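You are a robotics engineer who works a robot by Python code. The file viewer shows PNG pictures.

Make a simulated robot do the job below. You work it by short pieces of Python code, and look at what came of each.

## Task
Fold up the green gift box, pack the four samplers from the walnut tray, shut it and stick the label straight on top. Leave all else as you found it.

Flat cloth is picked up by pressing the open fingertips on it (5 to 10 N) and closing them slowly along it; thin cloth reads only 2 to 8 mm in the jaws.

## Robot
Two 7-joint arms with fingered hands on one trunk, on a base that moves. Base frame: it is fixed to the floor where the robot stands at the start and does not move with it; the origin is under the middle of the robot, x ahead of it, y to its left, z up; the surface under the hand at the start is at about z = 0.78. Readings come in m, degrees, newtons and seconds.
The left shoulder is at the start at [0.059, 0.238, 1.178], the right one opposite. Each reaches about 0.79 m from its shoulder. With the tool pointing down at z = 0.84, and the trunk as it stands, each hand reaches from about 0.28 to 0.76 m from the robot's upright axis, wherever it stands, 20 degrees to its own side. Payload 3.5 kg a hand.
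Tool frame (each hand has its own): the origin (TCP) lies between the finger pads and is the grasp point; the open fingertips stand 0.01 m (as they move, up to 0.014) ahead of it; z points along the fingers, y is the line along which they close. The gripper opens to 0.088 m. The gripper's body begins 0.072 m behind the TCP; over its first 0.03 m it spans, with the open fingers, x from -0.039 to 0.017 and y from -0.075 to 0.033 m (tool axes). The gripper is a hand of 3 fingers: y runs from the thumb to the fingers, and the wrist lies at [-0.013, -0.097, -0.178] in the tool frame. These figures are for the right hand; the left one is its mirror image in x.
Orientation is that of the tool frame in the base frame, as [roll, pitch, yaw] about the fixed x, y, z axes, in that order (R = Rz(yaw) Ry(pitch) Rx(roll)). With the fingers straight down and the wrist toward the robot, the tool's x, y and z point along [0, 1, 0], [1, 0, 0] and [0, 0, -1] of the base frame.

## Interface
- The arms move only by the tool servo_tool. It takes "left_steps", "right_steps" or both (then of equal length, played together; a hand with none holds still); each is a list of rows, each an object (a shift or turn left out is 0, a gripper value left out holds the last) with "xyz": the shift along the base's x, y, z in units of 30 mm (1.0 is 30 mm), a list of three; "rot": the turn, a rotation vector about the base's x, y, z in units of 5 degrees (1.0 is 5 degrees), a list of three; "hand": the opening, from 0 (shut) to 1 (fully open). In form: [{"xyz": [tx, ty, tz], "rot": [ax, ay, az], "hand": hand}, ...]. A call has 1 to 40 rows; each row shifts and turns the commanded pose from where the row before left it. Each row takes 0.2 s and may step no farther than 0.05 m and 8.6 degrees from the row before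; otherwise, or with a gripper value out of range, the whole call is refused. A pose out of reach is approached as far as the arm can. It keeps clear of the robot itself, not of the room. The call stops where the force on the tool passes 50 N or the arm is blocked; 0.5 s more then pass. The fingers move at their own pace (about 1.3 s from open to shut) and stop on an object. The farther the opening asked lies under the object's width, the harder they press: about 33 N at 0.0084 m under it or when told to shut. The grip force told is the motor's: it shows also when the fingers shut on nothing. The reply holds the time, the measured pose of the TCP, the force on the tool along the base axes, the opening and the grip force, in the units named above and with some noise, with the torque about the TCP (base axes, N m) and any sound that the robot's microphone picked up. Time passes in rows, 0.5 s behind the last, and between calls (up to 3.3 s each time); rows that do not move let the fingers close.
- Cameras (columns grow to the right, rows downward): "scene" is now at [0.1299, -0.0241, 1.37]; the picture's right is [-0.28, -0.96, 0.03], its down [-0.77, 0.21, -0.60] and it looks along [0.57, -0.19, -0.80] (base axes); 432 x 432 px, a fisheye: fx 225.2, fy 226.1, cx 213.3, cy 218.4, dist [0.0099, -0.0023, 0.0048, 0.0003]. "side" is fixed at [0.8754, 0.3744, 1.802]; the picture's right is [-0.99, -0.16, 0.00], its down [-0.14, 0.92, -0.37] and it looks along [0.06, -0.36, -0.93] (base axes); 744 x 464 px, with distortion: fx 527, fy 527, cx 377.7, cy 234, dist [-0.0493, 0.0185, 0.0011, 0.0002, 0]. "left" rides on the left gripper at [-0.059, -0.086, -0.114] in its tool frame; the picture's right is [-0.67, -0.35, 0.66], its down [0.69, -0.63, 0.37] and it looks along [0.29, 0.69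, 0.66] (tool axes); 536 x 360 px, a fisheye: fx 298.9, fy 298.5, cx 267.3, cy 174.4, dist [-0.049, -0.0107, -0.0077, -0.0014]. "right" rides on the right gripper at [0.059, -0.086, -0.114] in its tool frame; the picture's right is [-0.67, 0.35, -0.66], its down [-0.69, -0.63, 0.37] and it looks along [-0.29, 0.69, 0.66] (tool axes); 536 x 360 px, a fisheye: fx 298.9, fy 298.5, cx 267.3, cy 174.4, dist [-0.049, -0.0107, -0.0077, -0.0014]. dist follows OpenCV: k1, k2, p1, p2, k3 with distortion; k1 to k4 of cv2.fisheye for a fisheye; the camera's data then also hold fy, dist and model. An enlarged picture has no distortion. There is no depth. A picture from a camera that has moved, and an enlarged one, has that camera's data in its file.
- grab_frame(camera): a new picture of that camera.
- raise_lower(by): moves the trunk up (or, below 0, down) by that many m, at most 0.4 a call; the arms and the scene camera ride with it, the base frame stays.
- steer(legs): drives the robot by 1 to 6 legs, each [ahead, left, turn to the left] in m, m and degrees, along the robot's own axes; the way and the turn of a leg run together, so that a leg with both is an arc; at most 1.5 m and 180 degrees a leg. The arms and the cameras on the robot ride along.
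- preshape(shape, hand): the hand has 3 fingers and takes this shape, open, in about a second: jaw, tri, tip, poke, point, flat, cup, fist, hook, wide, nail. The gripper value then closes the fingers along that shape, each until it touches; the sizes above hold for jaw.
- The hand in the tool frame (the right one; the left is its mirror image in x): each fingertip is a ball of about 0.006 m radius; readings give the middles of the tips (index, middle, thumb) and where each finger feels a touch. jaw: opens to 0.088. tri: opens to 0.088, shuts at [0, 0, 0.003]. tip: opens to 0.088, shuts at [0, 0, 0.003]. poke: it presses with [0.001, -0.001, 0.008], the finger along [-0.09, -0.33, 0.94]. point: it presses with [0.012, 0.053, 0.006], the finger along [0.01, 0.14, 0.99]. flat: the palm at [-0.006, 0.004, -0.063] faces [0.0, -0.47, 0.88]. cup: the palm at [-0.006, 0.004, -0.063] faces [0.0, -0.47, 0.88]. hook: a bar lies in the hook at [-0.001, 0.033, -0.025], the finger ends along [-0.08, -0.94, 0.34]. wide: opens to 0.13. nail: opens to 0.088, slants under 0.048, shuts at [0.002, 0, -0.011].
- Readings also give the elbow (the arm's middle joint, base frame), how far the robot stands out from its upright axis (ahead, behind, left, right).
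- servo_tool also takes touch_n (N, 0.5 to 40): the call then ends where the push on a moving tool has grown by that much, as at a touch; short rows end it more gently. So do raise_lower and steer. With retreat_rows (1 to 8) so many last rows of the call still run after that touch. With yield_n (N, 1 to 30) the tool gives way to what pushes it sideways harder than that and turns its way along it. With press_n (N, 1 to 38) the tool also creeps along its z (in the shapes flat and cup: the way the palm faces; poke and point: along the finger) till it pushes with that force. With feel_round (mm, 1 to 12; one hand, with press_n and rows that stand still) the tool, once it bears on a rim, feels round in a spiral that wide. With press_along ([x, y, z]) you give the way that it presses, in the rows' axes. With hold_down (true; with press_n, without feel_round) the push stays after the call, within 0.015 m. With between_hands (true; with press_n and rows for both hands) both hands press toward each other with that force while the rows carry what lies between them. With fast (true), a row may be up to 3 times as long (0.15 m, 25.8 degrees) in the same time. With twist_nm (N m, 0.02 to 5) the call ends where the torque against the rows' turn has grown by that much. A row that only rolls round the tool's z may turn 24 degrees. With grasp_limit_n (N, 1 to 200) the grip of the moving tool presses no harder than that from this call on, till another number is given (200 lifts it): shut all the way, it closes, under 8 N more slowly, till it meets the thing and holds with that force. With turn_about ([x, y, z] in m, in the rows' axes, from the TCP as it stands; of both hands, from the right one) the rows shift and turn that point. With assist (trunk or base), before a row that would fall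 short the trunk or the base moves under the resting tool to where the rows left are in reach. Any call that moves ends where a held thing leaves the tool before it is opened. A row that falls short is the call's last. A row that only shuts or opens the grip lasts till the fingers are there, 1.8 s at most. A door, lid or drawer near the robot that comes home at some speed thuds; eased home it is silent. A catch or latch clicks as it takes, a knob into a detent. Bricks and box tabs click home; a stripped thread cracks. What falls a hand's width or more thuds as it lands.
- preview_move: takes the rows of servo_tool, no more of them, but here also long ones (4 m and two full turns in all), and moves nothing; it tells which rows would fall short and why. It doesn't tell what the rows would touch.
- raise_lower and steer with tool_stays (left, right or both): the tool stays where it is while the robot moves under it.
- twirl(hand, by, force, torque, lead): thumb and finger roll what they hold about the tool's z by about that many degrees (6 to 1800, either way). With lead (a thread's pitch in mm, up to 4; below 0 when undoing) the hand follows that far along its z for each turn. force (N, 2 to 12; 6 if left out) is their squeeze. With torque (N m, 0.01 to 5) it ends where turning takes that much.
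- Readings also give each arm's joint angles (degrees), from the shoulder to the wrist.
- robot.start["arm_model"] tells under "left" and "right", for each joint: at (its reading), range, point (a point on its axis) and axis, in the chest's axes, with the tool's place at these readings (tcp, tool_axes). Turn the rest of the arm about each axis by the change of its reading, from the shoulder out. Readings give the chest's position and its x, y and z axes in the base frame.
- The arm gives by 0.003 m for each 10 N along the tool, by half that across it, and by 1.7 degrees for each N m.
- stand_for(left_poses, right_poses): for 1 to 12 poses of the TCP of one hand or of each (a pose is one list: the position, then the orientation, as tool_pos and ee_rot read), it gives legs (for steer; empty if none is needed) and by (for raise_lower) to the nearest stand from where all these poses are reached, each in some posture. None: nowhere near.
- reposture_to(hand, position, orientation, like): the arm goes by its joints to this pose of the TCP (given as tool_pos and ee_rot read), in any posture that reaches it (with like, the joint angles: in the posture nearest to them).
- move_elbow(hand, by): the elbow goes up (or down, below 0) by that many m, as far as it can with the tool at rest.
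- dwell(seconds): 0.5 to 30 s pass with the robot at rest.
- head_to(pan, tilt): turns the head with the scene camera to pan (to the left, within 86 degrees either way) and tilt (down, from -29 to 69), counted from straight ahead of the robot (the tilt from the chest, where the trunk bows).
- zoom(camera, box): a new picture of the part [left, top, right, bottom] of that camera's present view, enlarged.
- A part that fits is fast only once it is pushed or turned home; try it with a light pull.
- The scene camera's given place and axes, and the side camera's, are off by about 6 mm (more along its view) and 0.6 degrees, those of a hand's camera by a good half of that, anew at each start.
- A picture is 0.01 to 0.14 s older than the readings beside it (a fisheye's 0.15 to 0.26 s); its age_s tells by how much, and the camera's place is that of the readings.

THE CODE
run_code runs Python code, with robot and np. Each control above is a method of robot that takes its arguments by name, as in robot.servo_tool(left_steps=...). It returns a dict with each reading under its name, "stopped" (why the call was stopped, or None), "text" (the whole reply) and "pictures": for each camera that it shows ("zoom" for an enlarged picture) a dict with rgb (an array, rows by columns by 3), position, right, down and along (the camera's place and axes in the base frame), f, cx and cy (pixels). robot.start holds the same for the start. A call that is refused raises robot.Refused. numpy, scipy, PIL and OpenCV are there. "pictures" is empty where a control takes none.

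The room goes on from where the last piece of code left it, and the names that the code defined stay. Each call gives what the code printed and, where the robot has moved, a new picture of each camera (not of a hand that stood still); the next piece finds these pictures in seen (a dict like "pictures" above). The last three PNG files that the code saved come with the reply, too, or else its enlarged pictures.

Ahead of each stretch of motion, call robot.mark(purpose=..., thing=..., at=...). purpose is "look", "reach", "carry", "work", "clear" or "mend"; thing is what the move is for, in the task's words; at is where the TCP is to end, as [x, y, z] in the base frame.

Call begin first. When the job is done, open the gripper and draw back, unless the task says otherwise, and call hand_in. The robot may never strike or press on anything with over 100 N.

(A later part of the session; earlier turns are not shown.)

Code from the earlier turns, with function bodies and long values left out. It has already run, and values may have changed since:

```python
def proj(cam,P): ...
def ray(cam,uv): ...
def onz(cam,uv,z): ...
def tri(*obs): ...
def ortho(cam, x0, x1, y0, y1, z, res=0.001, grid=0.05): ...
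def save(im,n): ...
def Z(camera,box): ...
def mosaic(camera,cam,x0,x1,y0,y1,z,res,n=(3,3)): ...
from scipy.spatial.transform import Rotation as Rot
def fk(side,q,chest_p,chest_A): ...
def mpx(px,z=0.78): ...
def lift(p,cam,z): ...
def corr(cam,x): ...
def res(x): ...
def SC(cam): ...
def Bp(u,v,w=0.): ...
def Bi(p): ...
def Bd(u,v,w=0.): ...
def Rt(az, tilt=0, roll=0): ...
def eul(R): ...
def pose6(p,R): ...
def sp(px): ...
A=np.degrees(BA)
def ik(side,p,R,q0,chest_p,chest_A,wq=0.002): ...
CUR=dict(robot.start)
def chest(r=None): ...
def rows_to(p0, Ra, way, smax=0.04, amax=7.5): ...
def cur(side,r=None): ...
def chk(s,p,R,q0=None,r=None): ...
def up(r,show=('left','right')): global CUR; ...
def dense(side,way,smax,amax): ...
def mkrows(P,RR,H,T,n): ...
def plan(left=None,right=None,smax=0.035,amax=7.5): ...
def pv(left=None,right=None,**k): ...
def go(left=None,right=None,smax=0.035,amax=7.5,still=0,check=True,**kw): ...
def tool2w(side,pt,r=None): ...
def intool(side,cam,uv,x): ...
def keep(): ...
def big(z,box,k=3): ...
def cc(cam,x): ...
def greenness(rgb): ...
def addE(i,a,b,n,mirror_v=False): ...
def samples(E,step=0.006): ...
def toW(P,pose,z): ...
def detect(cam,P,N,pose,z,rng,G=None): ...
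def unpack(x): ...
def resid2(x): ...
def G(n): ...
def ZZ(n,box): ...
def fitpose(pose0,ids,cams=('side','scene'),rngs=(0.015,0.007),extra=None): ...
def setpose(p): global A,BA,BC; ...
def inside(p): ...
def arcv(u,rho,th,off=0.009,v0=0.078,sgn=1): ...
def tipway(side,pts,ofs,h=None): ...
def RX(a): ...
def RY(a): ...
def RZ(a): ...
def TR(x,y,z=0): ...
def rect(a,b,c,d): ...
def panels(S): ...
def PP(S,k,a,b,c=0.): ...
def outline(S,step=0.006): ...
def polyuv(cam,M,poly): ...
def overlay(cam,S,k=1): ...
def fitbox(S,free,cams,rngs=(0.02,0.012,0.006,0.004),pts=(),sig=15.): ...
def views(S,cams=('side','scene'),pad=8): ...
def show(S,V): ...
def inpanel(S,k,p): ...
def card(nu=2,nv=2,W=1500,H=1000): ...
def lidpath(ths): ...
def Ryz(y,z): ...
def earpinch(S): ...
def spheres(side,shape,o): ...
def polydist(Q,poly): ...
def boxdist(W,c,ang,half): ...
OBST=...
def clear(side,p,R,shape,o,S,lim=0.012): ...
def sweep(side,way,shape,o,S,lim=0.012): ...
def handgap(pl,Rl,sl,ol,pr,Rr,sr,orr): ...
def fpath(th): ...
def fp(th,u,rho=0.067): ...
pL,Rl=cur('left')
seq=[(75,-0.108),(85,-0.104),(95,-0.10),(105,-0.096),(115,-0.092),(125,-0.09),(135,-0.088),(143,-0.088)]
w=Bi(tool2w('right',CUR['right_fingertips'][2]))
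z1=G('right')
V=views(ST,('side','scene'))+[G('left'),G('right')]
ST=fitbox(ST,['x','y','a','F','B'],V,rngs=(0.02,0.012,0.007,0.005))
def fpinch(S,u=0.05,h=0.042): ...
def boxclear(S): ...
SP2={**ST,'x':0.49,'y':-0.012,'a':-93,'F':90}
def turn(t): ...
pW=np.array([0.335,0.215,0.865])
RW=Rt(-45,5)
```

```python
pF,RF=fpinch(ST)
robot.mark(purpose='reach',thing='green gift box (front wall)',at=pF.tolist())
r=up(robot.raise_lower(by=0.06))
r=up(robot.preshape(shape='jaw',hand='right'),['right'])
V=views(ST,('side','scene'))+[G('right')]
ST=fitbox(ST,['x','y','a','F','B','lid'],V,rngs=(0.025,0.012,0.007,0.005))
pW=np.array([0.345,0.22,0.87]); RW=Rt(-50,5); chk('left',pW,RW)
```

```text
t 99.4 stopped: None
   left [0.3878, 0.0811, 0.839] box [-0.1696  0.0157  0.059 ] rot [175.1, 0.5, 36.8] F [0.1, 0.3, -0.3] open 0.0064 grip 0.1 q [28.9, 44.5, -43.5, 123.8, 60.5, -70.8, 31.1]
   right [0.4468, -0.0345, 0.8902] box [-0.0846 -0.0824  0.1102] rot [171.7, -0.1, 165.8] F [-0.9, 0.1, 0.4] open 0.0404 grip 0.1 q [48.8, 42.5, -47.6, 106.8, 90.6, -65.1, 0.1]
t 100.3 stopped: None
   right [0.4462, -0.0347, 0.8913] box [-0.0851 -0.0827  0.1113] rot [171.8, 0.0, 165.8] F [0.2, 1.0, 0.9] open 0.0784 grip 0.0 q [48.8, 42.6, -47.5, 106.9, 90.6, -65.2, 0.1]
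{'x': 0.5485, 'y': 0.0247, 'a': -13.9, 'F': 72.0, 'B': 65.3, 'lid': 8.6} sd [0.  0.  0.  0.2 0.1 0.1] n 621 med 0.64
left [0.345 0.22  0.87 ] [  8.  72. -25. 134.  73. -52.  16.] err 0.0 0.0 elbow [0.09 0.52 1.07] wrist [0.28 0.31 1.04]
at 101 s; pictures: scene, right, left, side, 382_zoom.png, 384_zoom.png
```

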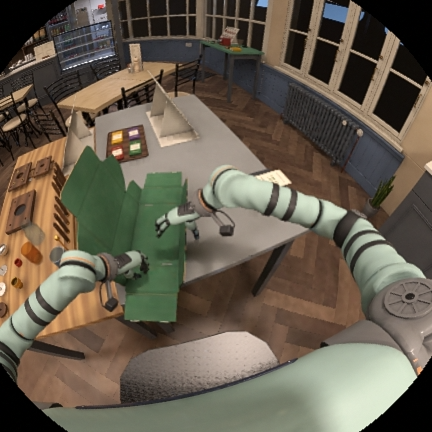

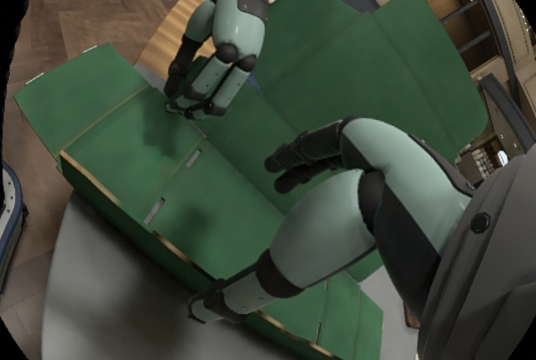

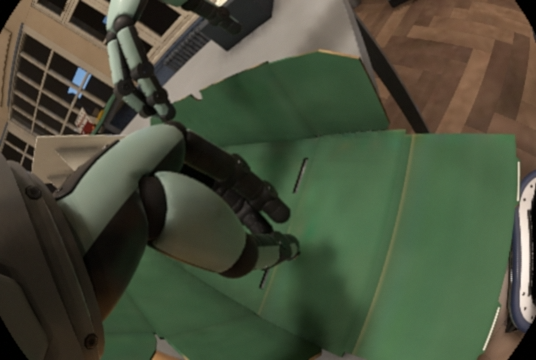

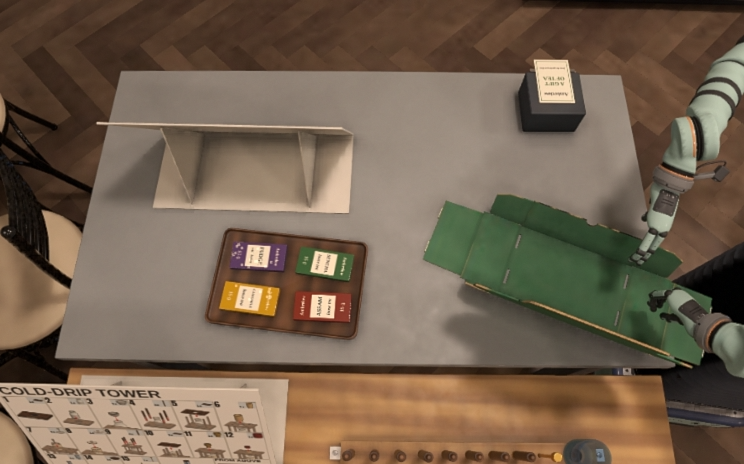

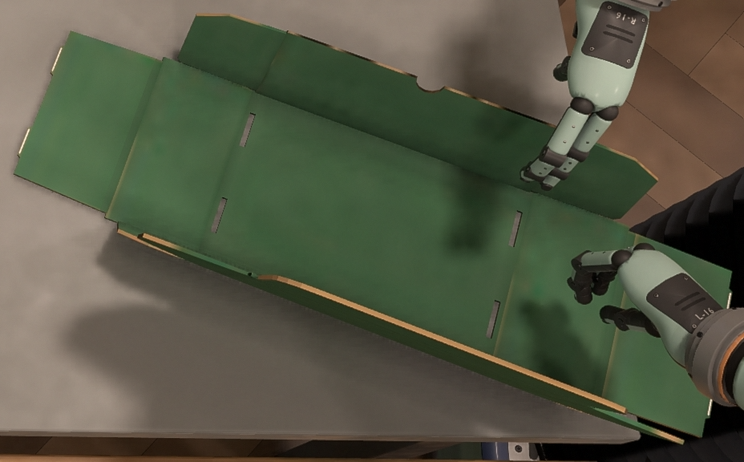

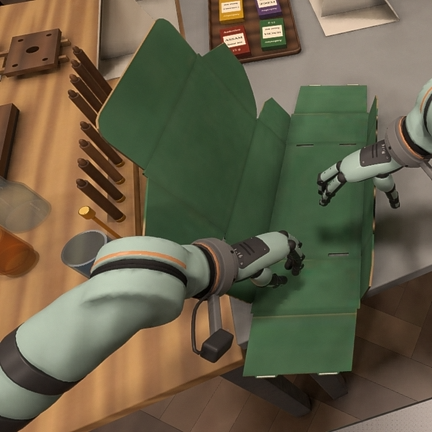

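```python
setpose([ST['x'],ST['y'],np.radians(ST['a'])]); pF,RF=fpinch(ST)
pL,Rl=cur('left')
wl=[(pL+[-0.055,0.03,0.02],Rl,0.5),(pW,RW,1.0)]
wr=[(pF-RF[:,2]*0.055,RF,0.45),(pF,RF,0.3)]
sweep('left',wl,'jaw',0.05,ST); sweep('right',wr,'jaw',0.04,ST,0.008)
r=go(left=wl,right=wr)
r=go(right=[(pF,RF,0.0)],still=2,grasp_limit_n=25); print(r['right_fingertips'])
way=[(*fpinch(turn(t)),None) for t in np.linspace(0.1,1,10)]
robot.mark(purpose='carry',thing='green gift box (turn its front to me)',at=way[-1][0].tolist())
r=go(right=way[:5],smax=0.02,amax=5)
S=turn(0.5); V=views(S,('side','scene')); S=fitbox(S,['x','y','a','F','B'],V,rngs=(0.03,0.02,0.012,0.006)); print(boxclear(S),turn(0.5))
```

```text
left {}
right {}
t 102.9 stopped: None
   left joints allow a turn about the tool's z of : [260.0, -40.0]
   right joints allow a turn about the tool's z of : [190.0, -30.0]
   left [0.3463, 0.2209, 0.8714] box [-0.2434  0.142   0.0914] rot [174.8, 0.0, 39.8] F [-0.5, 0.3, 0.6] open 0.0811 grip 0.0 q [9.5, 74.9, -26.9, 134.9, 72.3, -49.4, 17.1]
   right [0.5766, -0.0774, 0.8218] box [ 0.0518 -0.0923  0.0418] rot [162.0, -0.1, 166.3] F [-0.4, 0.3, -0.4] open 0.0255 grip 0.1 q [50.6, 28.7, -36.5, 60.4, 114.8, -65.7, -49.5]
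t 104.1 stopped: None
   left_mean force : [-0.02, 0.22, -0.28]
   right_mean force : [-0.26, 0.41, 0.2]
   right_touch : [None, [-0.0089, 0.0005, 0.0037], [0.0014, -0.0031, 0.0013]]
   right joints allow a turn about the tool's z of : [190.0, -40.0]
   right [0.574, -0.0748, 0.8205] box [ 0.0487 -0.0904  0.0405] rot [162.0, -0.2, 166.3] F [0.2, 0.8, 0.1] open 0.0023 grip 0.0 q [50.3, 28.7, -36.6, 61.1, 114.3, -65.3, -49.2]
[[0.0049, 0.0056, 0.0042], [-0.0083, 0.0063, 0.0041], [0.0002, -0.0091, 0.0016]]
t 106.8 stopped: None
   right_touch : [[0.0052, -0.0011, 0.0025], [-0.0082, 0.002, 0.0035], [0.0008, -0.003, 0.0013]]
   right joints allow a turn about the tool's z of : [100.0, -260.0]
   right [0.4877, -0.0762, 0.823] box [-0.0348 -0.1125  0.043 ] rot [179.8, 0.4, 126.5] F [-1.1, -0.2, 0.1] open 0.0004 grip 25.1 q [44.0, 38.7, -50.2, 103.9, 56.9, -72.4, 47.2]
{'x': 0.5077, 'y': 0.0141, 'a': -44.4, 'F': 82.7, 'B': 63.0} sd [0.  0.  0.  0.2 0.1] n 586 med 0.83
({'disp': 0.076, 'glass': 0.106, 'posts': 0.166}, np.float64(0.259)) {'x': np.float64(0.5221428571428571), 'y': np.float64(0.011126957579625361), 'a': -53.44372569695658, 'B': 65.30260741179616, 'lid': 8.582545312388856, 'tuck': 0, 'rx': 0, 'ry': 0, 'z': 0, 'F': np.float64(90.0), 'eFL': 0, 'oL': 0}
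at 107 s; pictures: scene, right, left, side, 394_zoom.png, 396_zoom.png
```

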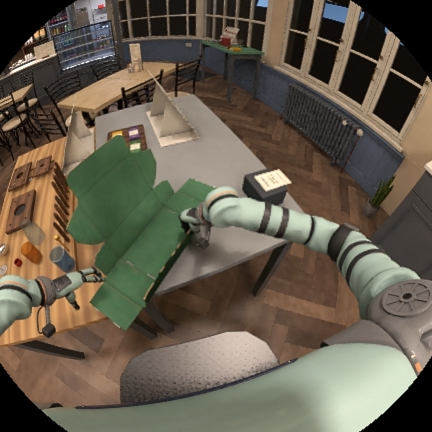

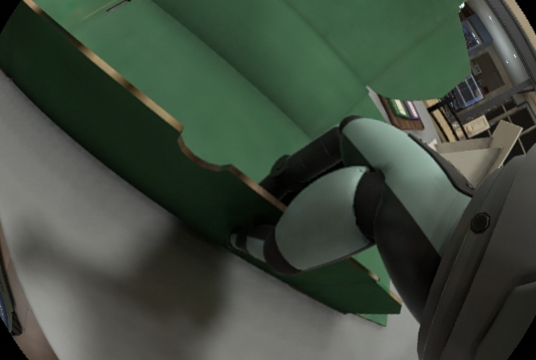

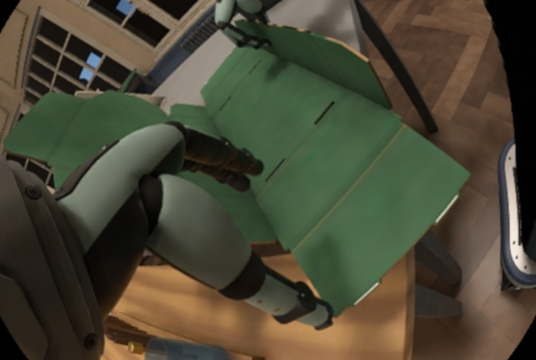

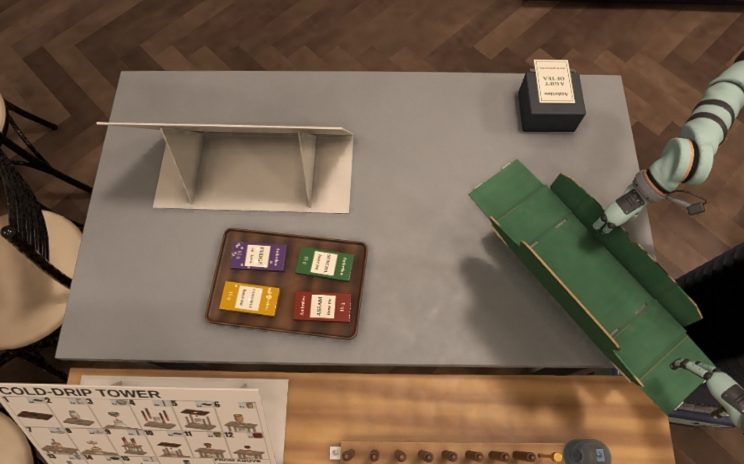

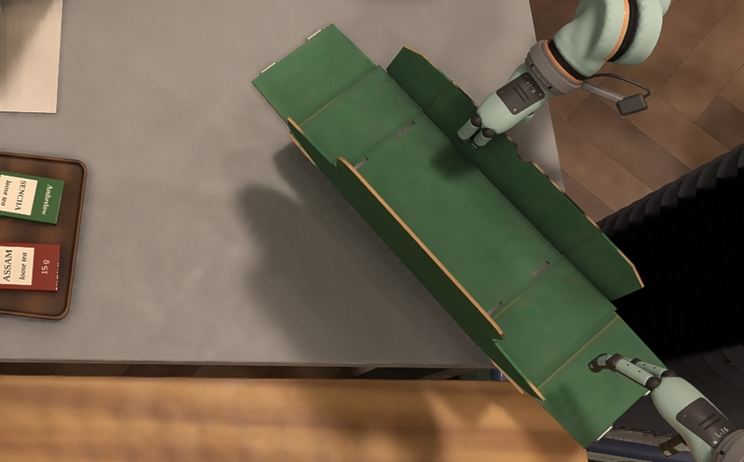

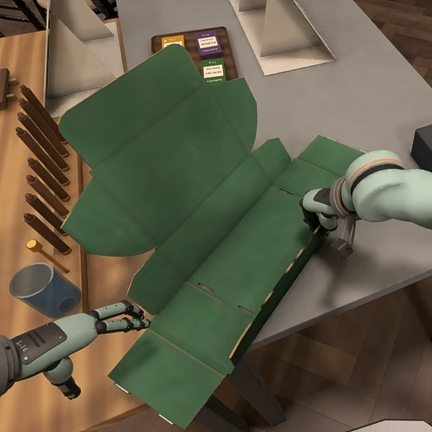

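```python
print(inpanel(S,'F',CUR['right_tool_pos']))
RzD=lambda d:Rot.from_euler('z',d,degrees=True).as_matrix()
way=[]
for t in (0.5,0.6,0.7,0.8,0.9,1.0):
    p,R=fpinch(turn(t)); way.append((p,RzD(-8)@R,None))
way.append((way[-1][0]+[0.004,0,0],RzD(4)@way[-1][1],None))
r=go(right=way,smax=0.02,amax=5)
S={**S,'x':0.49,'y':-0.012,'a':-93,'F':88}; V=views(S,('side','scene'))+[G('left')]; ST=fitbox(S,['x','y','a','F','B','lid'],V,rngs=(0.03,0.02,0.012,0.006)); print(boxclear(ST)); show(ST,V[:2])
setpose([ST['x'],ST['y'],np.radians(ST['a'])]); print(inpanel(ST,'F',CUR['right_tool_pos']))
```

```text
[ 0.04883132 -0.04192376  0.0048475 ]
t 112.6 stopped: None
   right_touch : [[0.006, -0.0003, 0.0026], [-0.0099, 0.0006, 0.0043], [0.0012, -0.0037, 0.0014]]
   right joints allow a turn about the tool's z of : [40.0, -320.0]
   right [0.4141, -0.0572, 0.8217] box [-0.1108 -0.1117  0.0417] rot [179.9, -0.1, 82.8] F [-2.3, 0.2, 6.7] open 0.0001 grip 24.8 q [29.4, 18.5, -47.4, 115.5, 38.4, -122.6, 105.3]
{'x': 0.4961, 'y': -0.0124, 'a': -93.4, 'F': 83.5, 'B': 64.4, 'lid': 5.8} sd [0.  0.  0.  0.2 0.2 0.3] n 782 med 1.18
({'disp': 0.024, 'glass': 0.049, 'posts': 0.084}, np.float64(0.4))
[ 0.04953819 -0.04077897  0.00338715]
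at 113 s; pictures: scene, right, side, v0.png, v1.png
```

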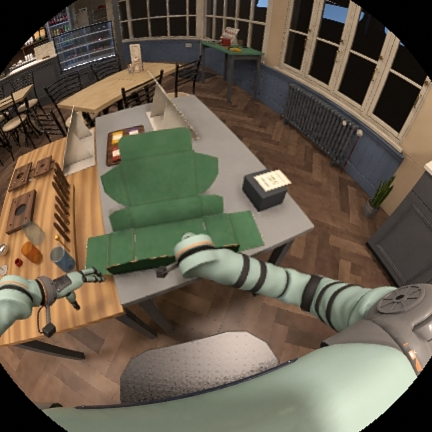

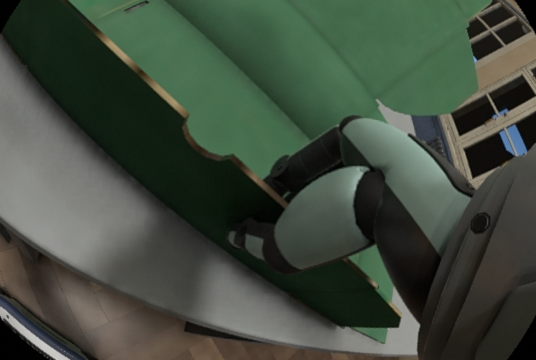

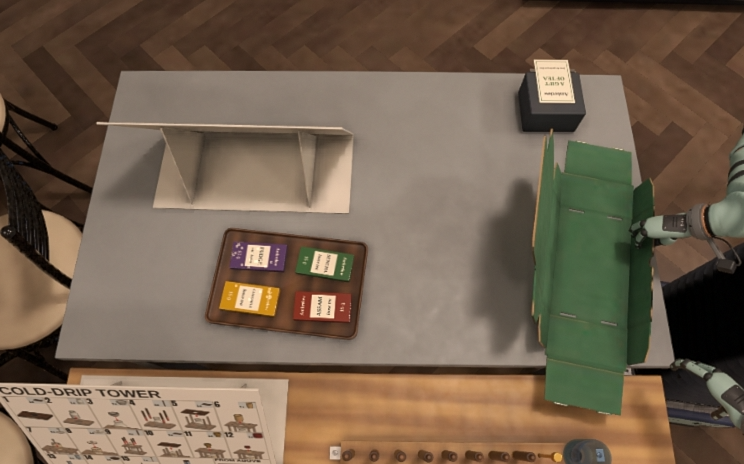

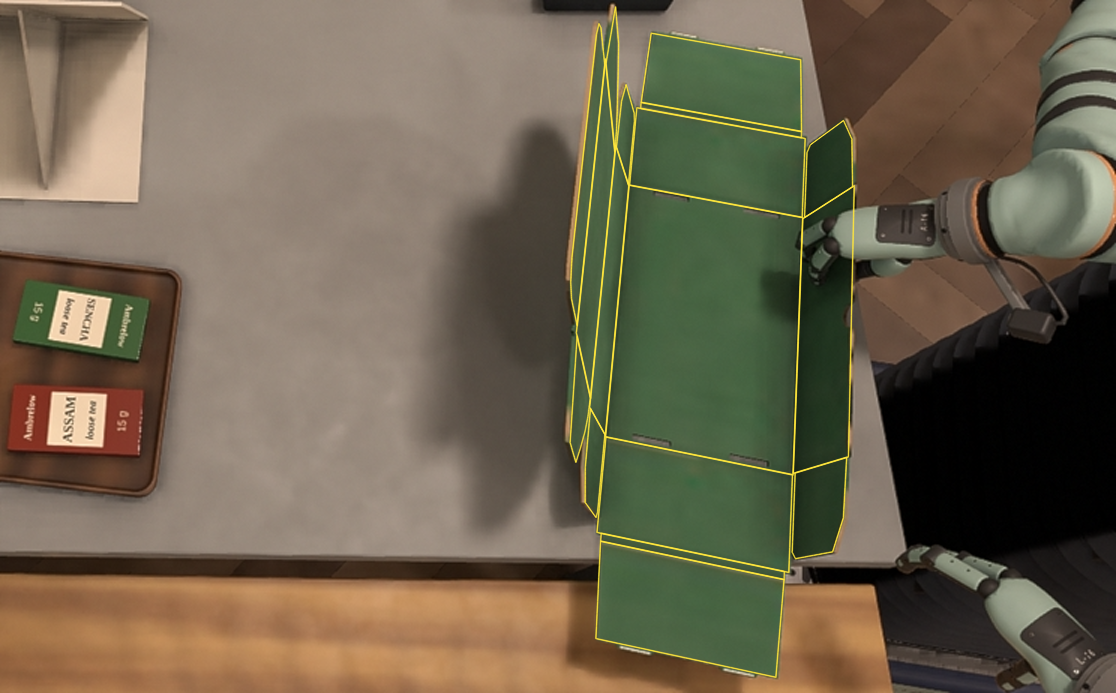

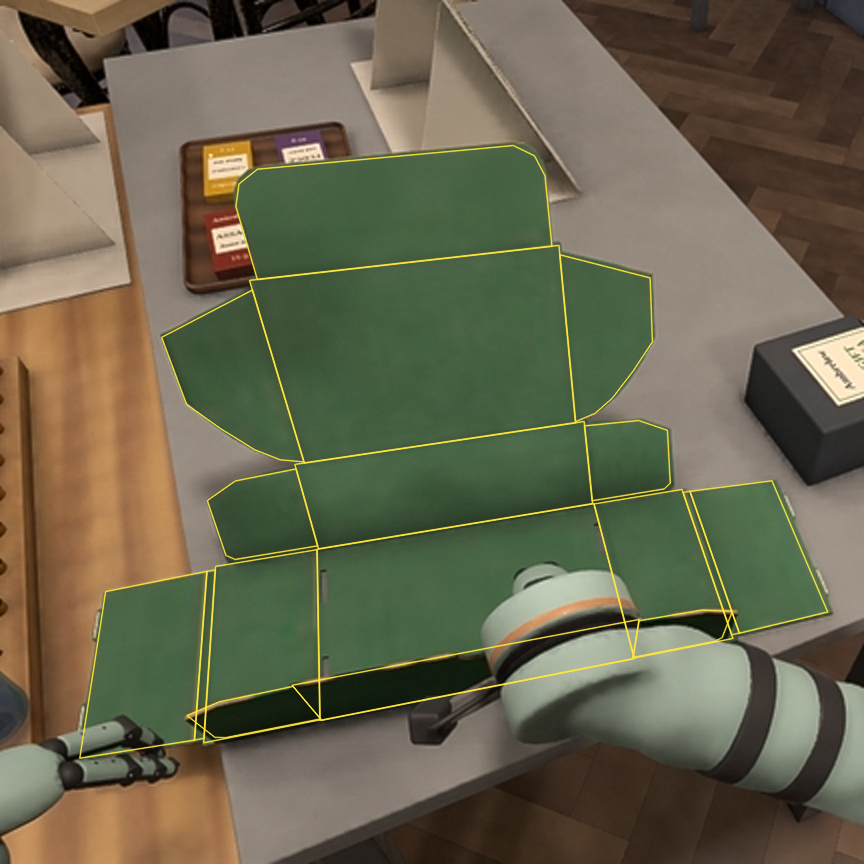

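```python
FT_=np.array([0,0.0495,0.0027])
def mind(side,p,R,shape,o,S,k,names=None):
    N,P,r=spheres(side,shape,o); M,poly=panels(S)[k]; W=p+P@R.T
    d=polydist((W-M[:3,3])@M[:3,:3],poly)-r-0.0012
    if names: d=np.where([n in names for n in N],d,1)
    return d.min()
def touchpose(side,S,k,a,b,R,ofs=FT_,shape='jaw',o=0.088,names=('indextip','middletip','index','middle')):
    M=panels(S)[k][0]; n=-M[:3,2]; c=(M@np.array([a,b,0,1]))[:3]; d=0.05
    for i in range(200):
        p=c+n*d-R@ofs
        g=mind(side,p,R,shape,o,S,k,names)
        if g<0.0002: break
        d-=max(g*0.8,0.0002)
    return p
def earpath(side,S,k,phis,az,s=0.056,h=0.03,wall=None,tilt=0):
    su=-1 if k[2]=='L' else 1; sv=1 if k[1]=='B' else -1; out=[]
    for ph in phis:
        S2={**S,k:ph}
        if wall: S2[k[1]]=np.interp(ph,*wall)
        R=Rt(S['a']+(0 if su<0 else 180)-su*np.interp(ph,*az),tilt)
        p=touchpose(side,S2,k,su*s,sv*h,R); out.append((p,R,S2))
    return out
def report(side,path,skip,other=None):
    for p,R,S2 in path:
        cp,cA=chest(); q,e,a,pts=ik(side,p,R,CUR[side+'_joint angles'],cp,cA)
        print(Bi(p+R@FT_).round(3),'ik',round(e,3),{a+'/'+b:round(v*1000) for (a,b),v in clear(side,p,R,'jaw',0.088,S2,0.012).items() if not(b in skip and a[:5] in('index','middl'))},(handgap(p,R,'jaw',0.088,*cur('right'),'jaw',0.003) if side=='left' else handgap(*cur('left'),'jaw',0.003,p,R,'jaw',0.088))[2])
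PB=earpath('left',ST,'eBL',[0,15,30,45,60,75,90,105,118,128],([0,45,128],[5,-10,15]),wall=([0,20,70,128],[64,73,70,62]))
report('left',PB,['eBL'])
ST2={**ST,'eBL':66}
PF=earpath('left',ST2,'eFL',[0,15,30,45,60,75,90,105,118,128],([0,128],[45,-15]))
report('left',PF,['eFL'])
```

```text
[-0.174  0.123  0.012] ik 0.014 {'indextip/table': 6, 'middletip/table': 6} 0.256
[-0.179  0.099  0.025] ik 0.007 {} 0.245
[-0.179  0.081  0.031] ik 0.003 {} 0.236
[-0.173  0.065  0.037] ik 0.001 {} 0.224
[-0.163  0.052  0.042] ik 0.0 {} 0.208
[-0.149  0.042  0.046] ik 0.0 {} 0.191
[-0.133  0.038  0.05 ] ik 0.0 {} 0.175
[-0.117  0.038  0.052] ik 0.0 {} 0.16
[-0.103  0.042  0.053] ik 0.0 {} 0.15
[-0.093  0.046  0.052] ik 0.0 {} 0.144
[-0.174 -0.104  0.028] ik 0.0 {} 0.159
[-0.177 -0.088  0.03 ] ik 0.0 {} 0.168
[-0.176 -0.071  0.032] ik 0.0 {} 0.173
[-0.171 -0.056  0.034] ik 0.0 {} 0.176
[-0.161 -0.042  0.035] ik 0.0 {} 0.176
[-0.148 -0.032  0.036] ik 0.0 {} 0.171
[-0.133 -0.026  0.037] ik 0.0 {} 0.157
[-0.118 -0.024  0.037] ik 0.0 {} 0.144
[-0.105 -0.025  0.037] ik 0.0 {} 0.131
[-0.095 -0.028  0.037] ik 0.0 {} 0.12
at 113 s; pictures: none, as the robot has not moved
```

```python
PB=earpath('left',ST,'eBL',[0,15,30,45,60,75,90,105,118,128],([0,45,128],[22,5,15]),wall=([0,20,70,128],[64,73,70,62]),s=0.058,h=0.043,tilt=4)
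report('left',PB,['eBL'])
p0,R0_,_=PB[0]
wl=[(Bp(-0.285,-0.06,0.10),Rt(A+35,4),1),(p0+Bd(-0.04,0.014,0.02),R0_,1),(p0+Bd(-0.002,0.012,0.002),R0_,1)]
sweep('left',wl,'jaw',0.088,ST); pv(left=wl+[(p,R,1) for p,R,_ in PB])
```

```text
[-0.176  0.123  0.027] ik 0.0 {} 0.258
[-0.18   0.099  0.039] ik 0.0 {} 0.246
[-0.179  0.081  0.045] ik 0.0 {} 0.236
[-0.173  0.066  0.05 ] ik 0.0 {} 0.224
[-0.163  0.054  0.055] ik 0.0 {} 0.209
[-0.149  0.045  0.059] ik 0.0 {} 0.193
[-0.133  0.041  0.063] ik 0.0 {} 0.176
[-0.115  0.042  0.065] ik 0.0 {} 0.161
[-0.101  0.046  0.065] ik 0.0 {} 0.152
[-0.091  0.052  0.064] ik 0.0 {} 0.147
left {}
every row is in reach
left fingertips at the last pose, as now bent (base frame): [[0.548, 0.073, 0.844], [0.562, 0.076, 0.842], [0.533, 0.172, 0.838]]
at 115 s; pictures: scene, side
```

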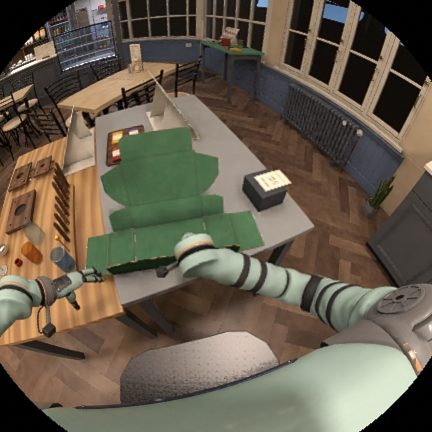

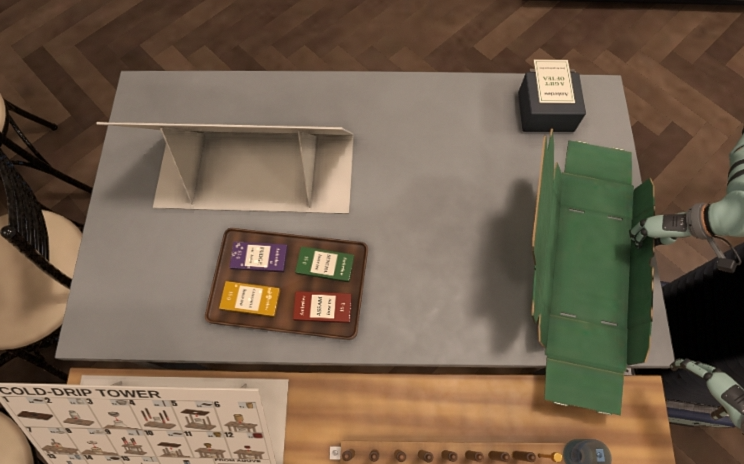

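```python
robot.mark(purpose='work',thing='green gift box (hold it down)',at=CUR['right_tool_pos'])
r=up(robot.servo_tool(right_steps=[{'xyz':(Bd(0,0.001,0)/0.03).tolist()}]*2+[{}],press_n=11,press_along=[0,0,-1],hold_down=True),['right'])
robot.mark(purpose='reach',thing='green gift box (left back ear)',at=wl[-1][0].tolist())
r=go(left=wl)
robot.mark(purpose='work',thing='green gift box (fold the left back ear)',at=PB[-2][0].tolist())
r=go(left=[(p,R,1) for p,R,_ in PB[:5]],smax=0.012)
S={**ST,'eBL':58,'B':70}; V=views(S,('side','scene'))+[G('left')]; ST=fitbox(S,['x','y','a','F','B','lid'],V,rngs=(0.02,0.012,0.006)); show(ST,V)
```

```text
t 116.2 stopped: None
   right_still pressing with : 11
   right_touch : [[0.0062, 0.0006, 0.0031], [-0.0087, 0.0007, 0.0031], [0.0008, -0.0032, 0.0013]]
   right joints allow a turn about the tool's z of : [40.0, -320.0]
   right [0.4148, -0.0559, 0.8225] box [ 0.0482 -0.0786  0.0425] rot [-179.8, -0.2, 82.9] F [-2.0, 0.6, 11.1] open 0.0001 grip 25.1 q [29.6, 18.5, -47.0, 115.0, 38.8, -121.9, 104.8]
t 119.1 stopped: None
   right_still pressing with : 11
   right_touch : [[0.0042, -0.0001, 0.0029], [-0.005, -0.0006, 0.0027], [0.0013, -0.0037, 0.0018]]
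   left joints allow a turn about the tool's z of : [0.0, -160.0]
   left [0.6256, 0.205, 0.8077] box [-0.2246  0.1165  0.0277] rot [176.2, 0.0, 18.7] F [-0.4, 0.4, -0.5] open 0.0811 grip 0.0 q [62.2, 30.0, -38.1, 32.2, 117.4, -76.8, -56.1]
t 121.7 stopped: None
   left_touch : [[-0.0114, 0.05, -0.0115], None, None]
   right_still pressing with : 11
   right_touch : [[0.0043, -0.0006, 0.0027], [-0.0077, 0.0014, 0.003], [0.0009, -0.003, 0.001]]
   left joints allow a turn about the tool's z of : [40.0, -200.0]
   left [0.5569, 0.1965, 0.834] box [-0.2121  0.0484  0.054 ] rot [176.1, 0.1, 3.6] F [1.0, 0.5, -0.5] open 0.0795 grip 0.0 q [53.0, 40.2, -38.5, 61.3, 121.6, -86.1, -48.3]
{'x': 0.4951, 'y': -0.0125, 'a': -93.4, 'F': 87.4, 'B': 74.5, 'lid': -0.0} sd [0.  0.  0.  0.1 0.1 0.1] n 825 med 0.24
at 122 s; pictures: scene, left, side, v0.png, v1.png, v2.png
```

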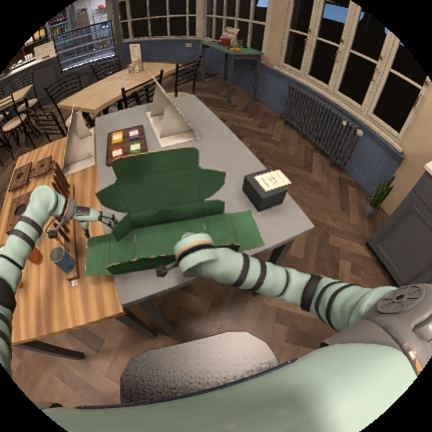

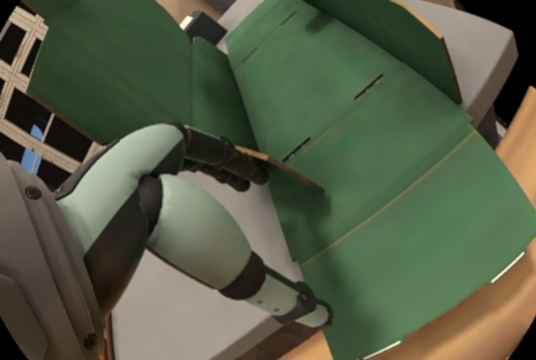

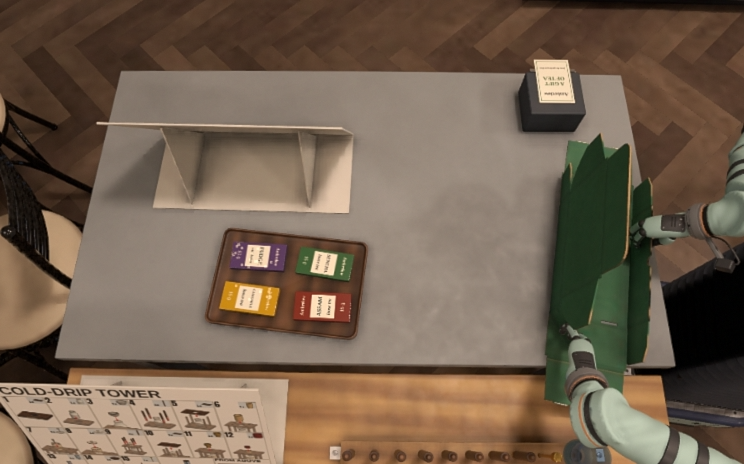

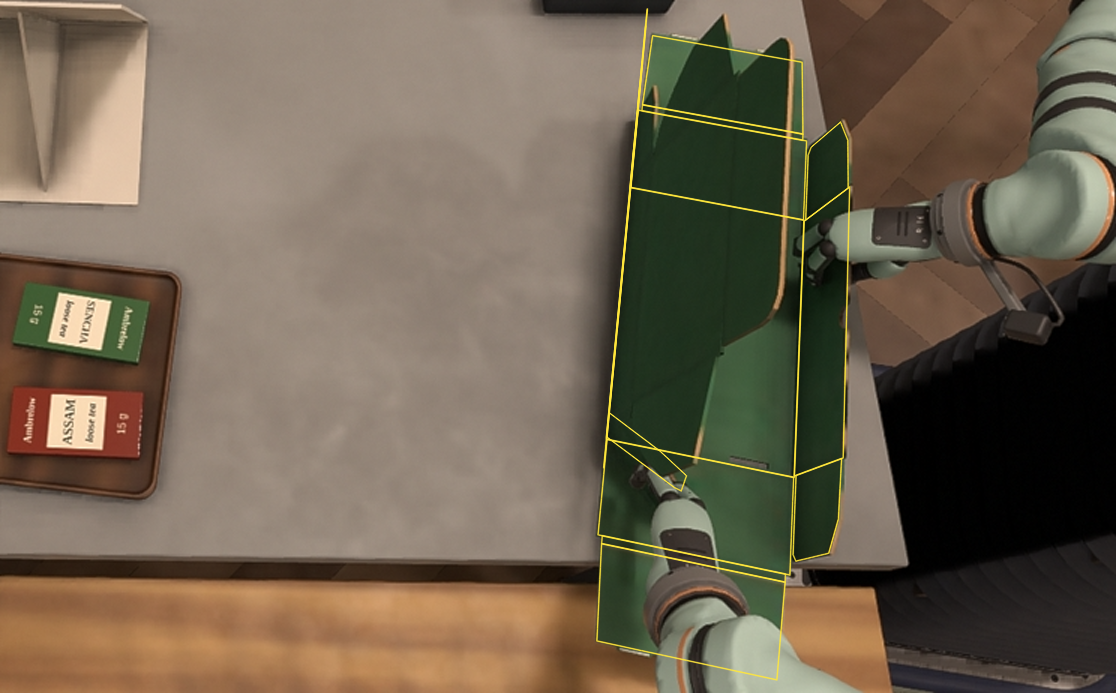

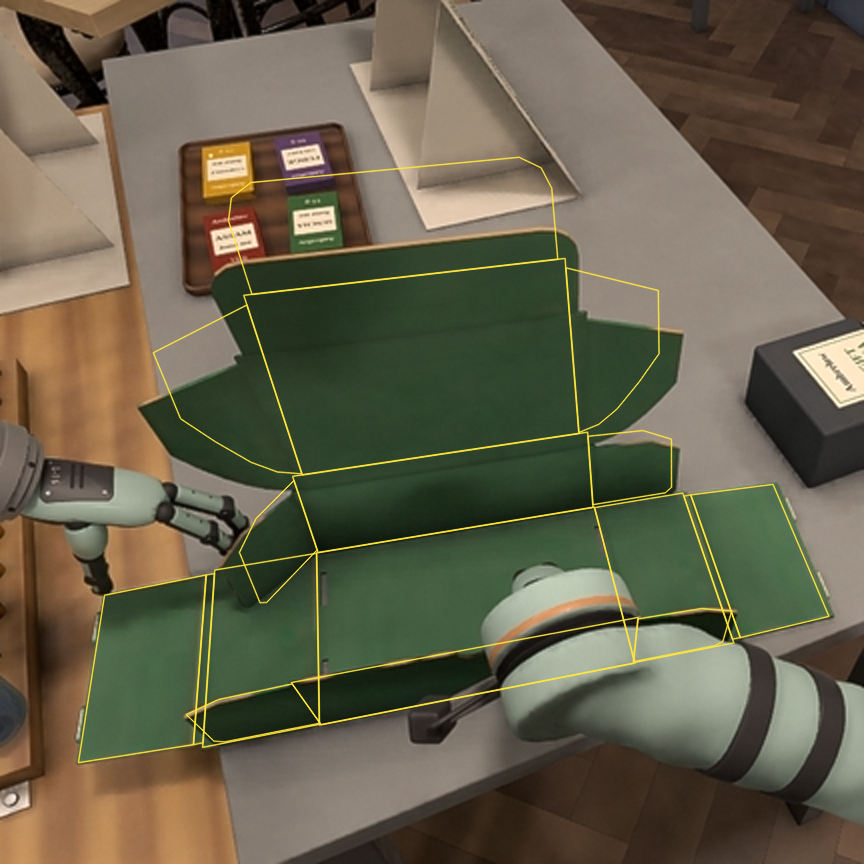

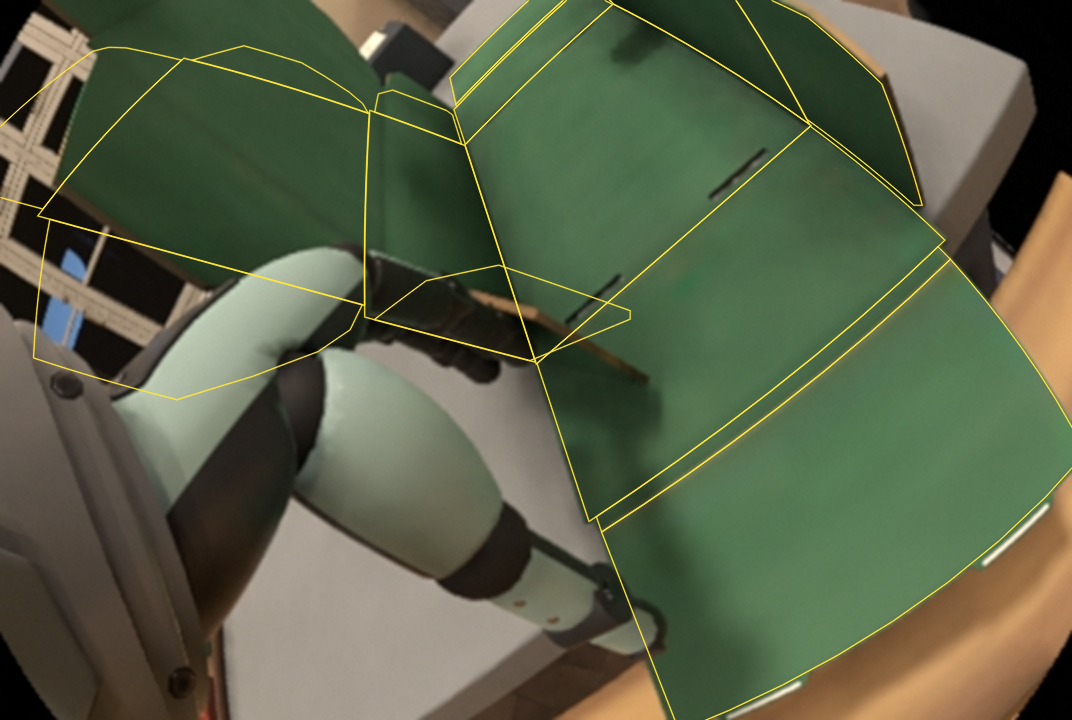

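```python
S={**ST,'eBL':42,'B':91,'lid':7}; V=views(S,('side','scene'))+[G('left')]; ST=fitbox(S,['x','y','a','F','B','lid','eBL'],V,rngs=(0.015,0.008,0.005))
PB2=earpath('left',ST,'eBL',[55,70,85,100,112,123],([45,128],[5,12]),wall=([55,85,123],[88,74,62]),s=0.054,h=0.033,tilt=4)
report('left',PB2,['eBL'])
r=go(left=[(p,R,1) for p,R,_ in PB2],smax=0.012,still=1)
S={**ST,'eBL':120,'B':62}; V=views(S,('side','scene'))+[G('left'),G('right')]; S=fitbox(S,['x','y','a','F','B','lid'],V,rngs=(0.035,0.02,0.012,0.006)); show(S,V[1:3])
```

```text
{'x': 0.495, 'y': -0.0129, 'a': -93.4, 'F': 87.3, 'B': 89.3, 'lid': 6.0, 'eBL': 36.6} sd [0.  0.  0.  0.1 0.2 0.3 0.7] n 645 med 0.66
[-0.161  0.043  0.035] ik 0.0 {} 0.204
[-0.151  0.038  0.04 ] ik 0.0 {} 0.192
[-0.137  0.036  0.047] ik 0.0 {} 0.178
[-0.12   0.037  0.051] ik 0.0 {} 0.163
[-0.109  0.041  0.054] ik 0.0 {} 0.155
[-0.098  0.047  0.054] ik 0.0 {} 0.148
t 129.0 stopped: None
   left_touch : [None, [0.0118, 0.0569, 0.0027], None]
   right_still pressing with : 11
   right_touch : [[0.0042, -0.0001, 0.0037], [-0.0124, 0.0003, 0.0053], [-0.0001, -0.0039, 0.0014]]
   left joints allow a turn about the tool's z of : [60.0, -180.0]
   left [0.5404, 0.1289, 0.8343] box [-0.1437  0.0359  0.0543] rot [175.9, -0.4, 8.0] F [-0.1, 0.0, 0.3] open 0.0805 grip 0.1 q [51.9, 38.8, -42.9, 73.3, 111.7, -74.8, -36.2]
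{'x': 0.4959, 'y': -0.0138, 'a': -93.4, 'F': 86.4, 'B': 67.8, 'lid': 5.3} sd [0.  0.  0.  0.2 0.3 0.4] n 822 med 0.97
at 130 s; pictures: scene, left, side, v0.png, v1.png
```

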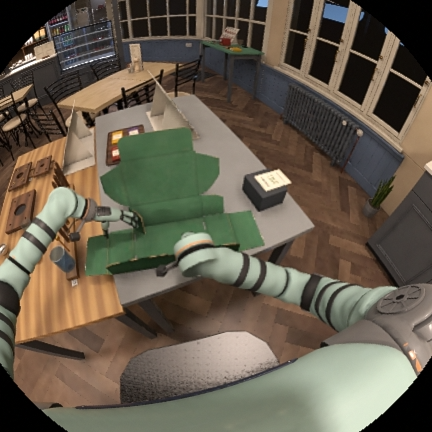

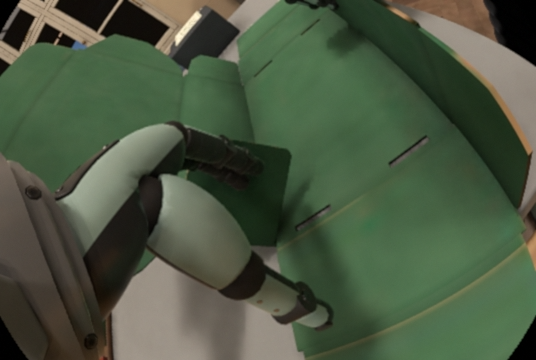

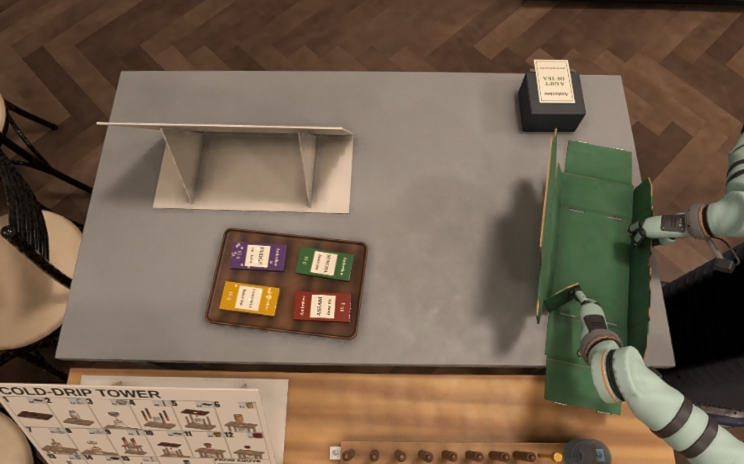

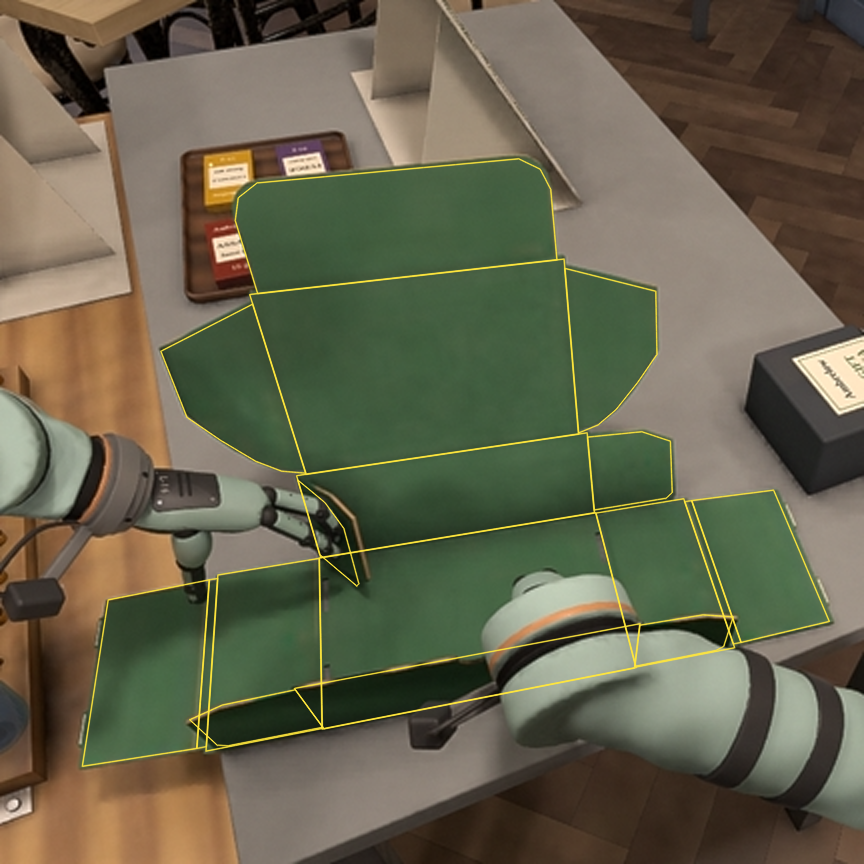

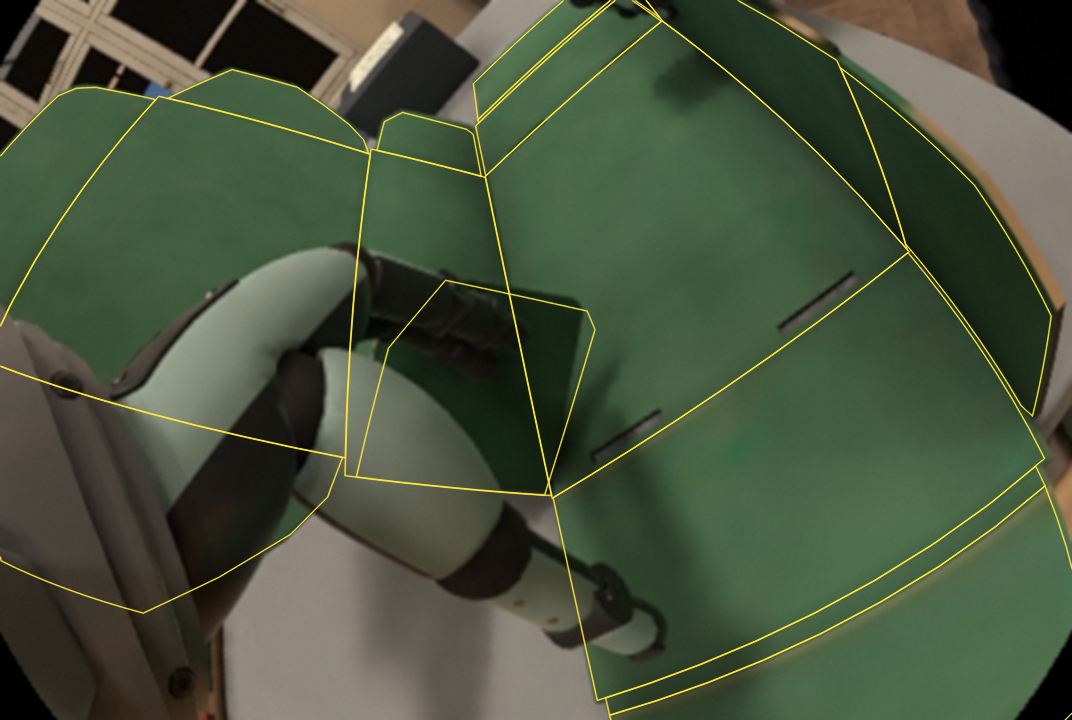

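```python
ST={**S,'eBL':68,'B':67}; setpose([ST['x'],ST['y'],np.radians(ST['a'])])
PF=earpath('left',ST,'eFL',[0,15,30,45,60,75,90,105,117,127],([0,128],[40,-12]),s=0.056,h=0.036)
report('left',PF,['eFL'])
p0,R0_,_=PF[0]; Rm=Rt(A+15,2)
wl=[(Bp(-0.135,0.038,0.052)-cur('left')[1]@FT_,cur('left')[1],1),(Bp(-0.18,0.03,0.052)-Rm@FT_,Rm,1),(Bp(-0.212,-0.06,0.052)-Rt(A+30,0)@FT_,Rt(A+30,0),1),(Bp(-0.207,-0.108,0.042)-R0_@FT_,R0_,1),(p0+Bd(-0.002,-0.008,0),R0_,1)]
sweep('left',wl,'jaw',0.088,ST,0.008)
robot.mark(purpose='reach',thing='green gift box (left front ear)',at=wl[-1][0].tolist())
r=go(left=wl,smax=0.025)
robot.mark(purpose='work',thing='green gift box (fold the left front ear)',at=PF[-1][0].tolist())
r=go(left=[(p,R,1) for p,R,_ in PF],smax=0.014,still=1)
S={**ST,'eFL':127}; V=views(S,('side','scene'))+[G('left'),G('right')]; S=fitbox(S,['x','y','a','F','B','lid'],V,rngs=(0.02,0.012,0.006)); show(S,V[:3])
```

```text
[-0.174 -0.101  0.035] ik 0.0 {} 0.156
[-0.177 -0.086  0.036] ik 0.0 {} 0.165
[-0.176 -0.07   0.037] ik 0.0 {} 0.17
[-0.171 -0.054  0.038] ik 0.0 {} 0.174
[-0.161 -0.041  0.039] ik 0.0 {} 0.174
[-0.148 -0.031  0.04 ] ik 0.0 {} 0.168
[-0.133 -0.024  0.04 ] ik 0.0 {} 0.155
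[-0.118 -0.022  0.04 ] ik 0.0 {} 0.141
[-0.107 -0.023  0.04 ] ik 0.0 {} 0.13
[-0.097 -0.026  0.04 ] ik 0.0 {} 0.12
left {'middle/eBL': (-9, np.float64(1.2)), 'middletip/eBL': (-9, np.float64(1.2)), 'index/eBL': (-6, np.float64(1.3)), 'indextip/eBL': (-8, np.float64(1.3)), 'index/eFL': (4, np.float64(3.5)), 'indextip/eFL': (4, np.float64(3.5)), 'middle/eFL': (7, np.float64(4.6)), 'middletip/eFL': (7, np.float64(4.6))}
t 132.8 stopped: None
   right_still pressing with : 11
   right_touch : [[0.0045, -0.0016, 0.0024], [-0.0077, 0.001, 0.0027], [0.0004, -0.0041, 0.001]]
   left joints allow a turn about the tool's z of : [250.0, -120.0]
   left [0.3695, 0.2104, 0.8185] box [-0.2162 -0.1397  0.0385] rot [179.9, -0.1, 36.7] F [-0.2, 0.1, 0.7] open 0.0801 grip 0.1 q [18.1, 64.9, -36.4, 124.1, 72.9, -56.5, 12.2]
t 135.8 stopped: None
   left_touch : [None, [0.0061, 0.0627, -0.0102], None]
   right_still pressing with : 11
   right_touch : [[0.004, -0.0007, 0.0026], [-0.0083, 0.0016, 0.0027], [0.0005, -0.003, 0.0017]]
   left joints allow a turn about the tool's z of : [190.0, -190.0]
   left [0.4881, 0.1309, 0.8223] box [-0.144  -0.0165  0.0423] rot [179.9, 0.3, -15.2] F [1.7, 0.8, 0.3] open 0.0808 grip 0.1 q [53.4, 40.1, -48.7, 76.3, 121.6, -88.1, -47.1]
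{'x': 0.4965, 'y': -0.0136, 'a': -93.9, 'F': 86.4, 'B': 64.1, 'lid': 6.8} sd [0.  0.  0.  0.1 0.2 0.3] n 861 med 0.73
at 137 s; pictures: scene, left, side, v0.png, v1.png, v2.png
```

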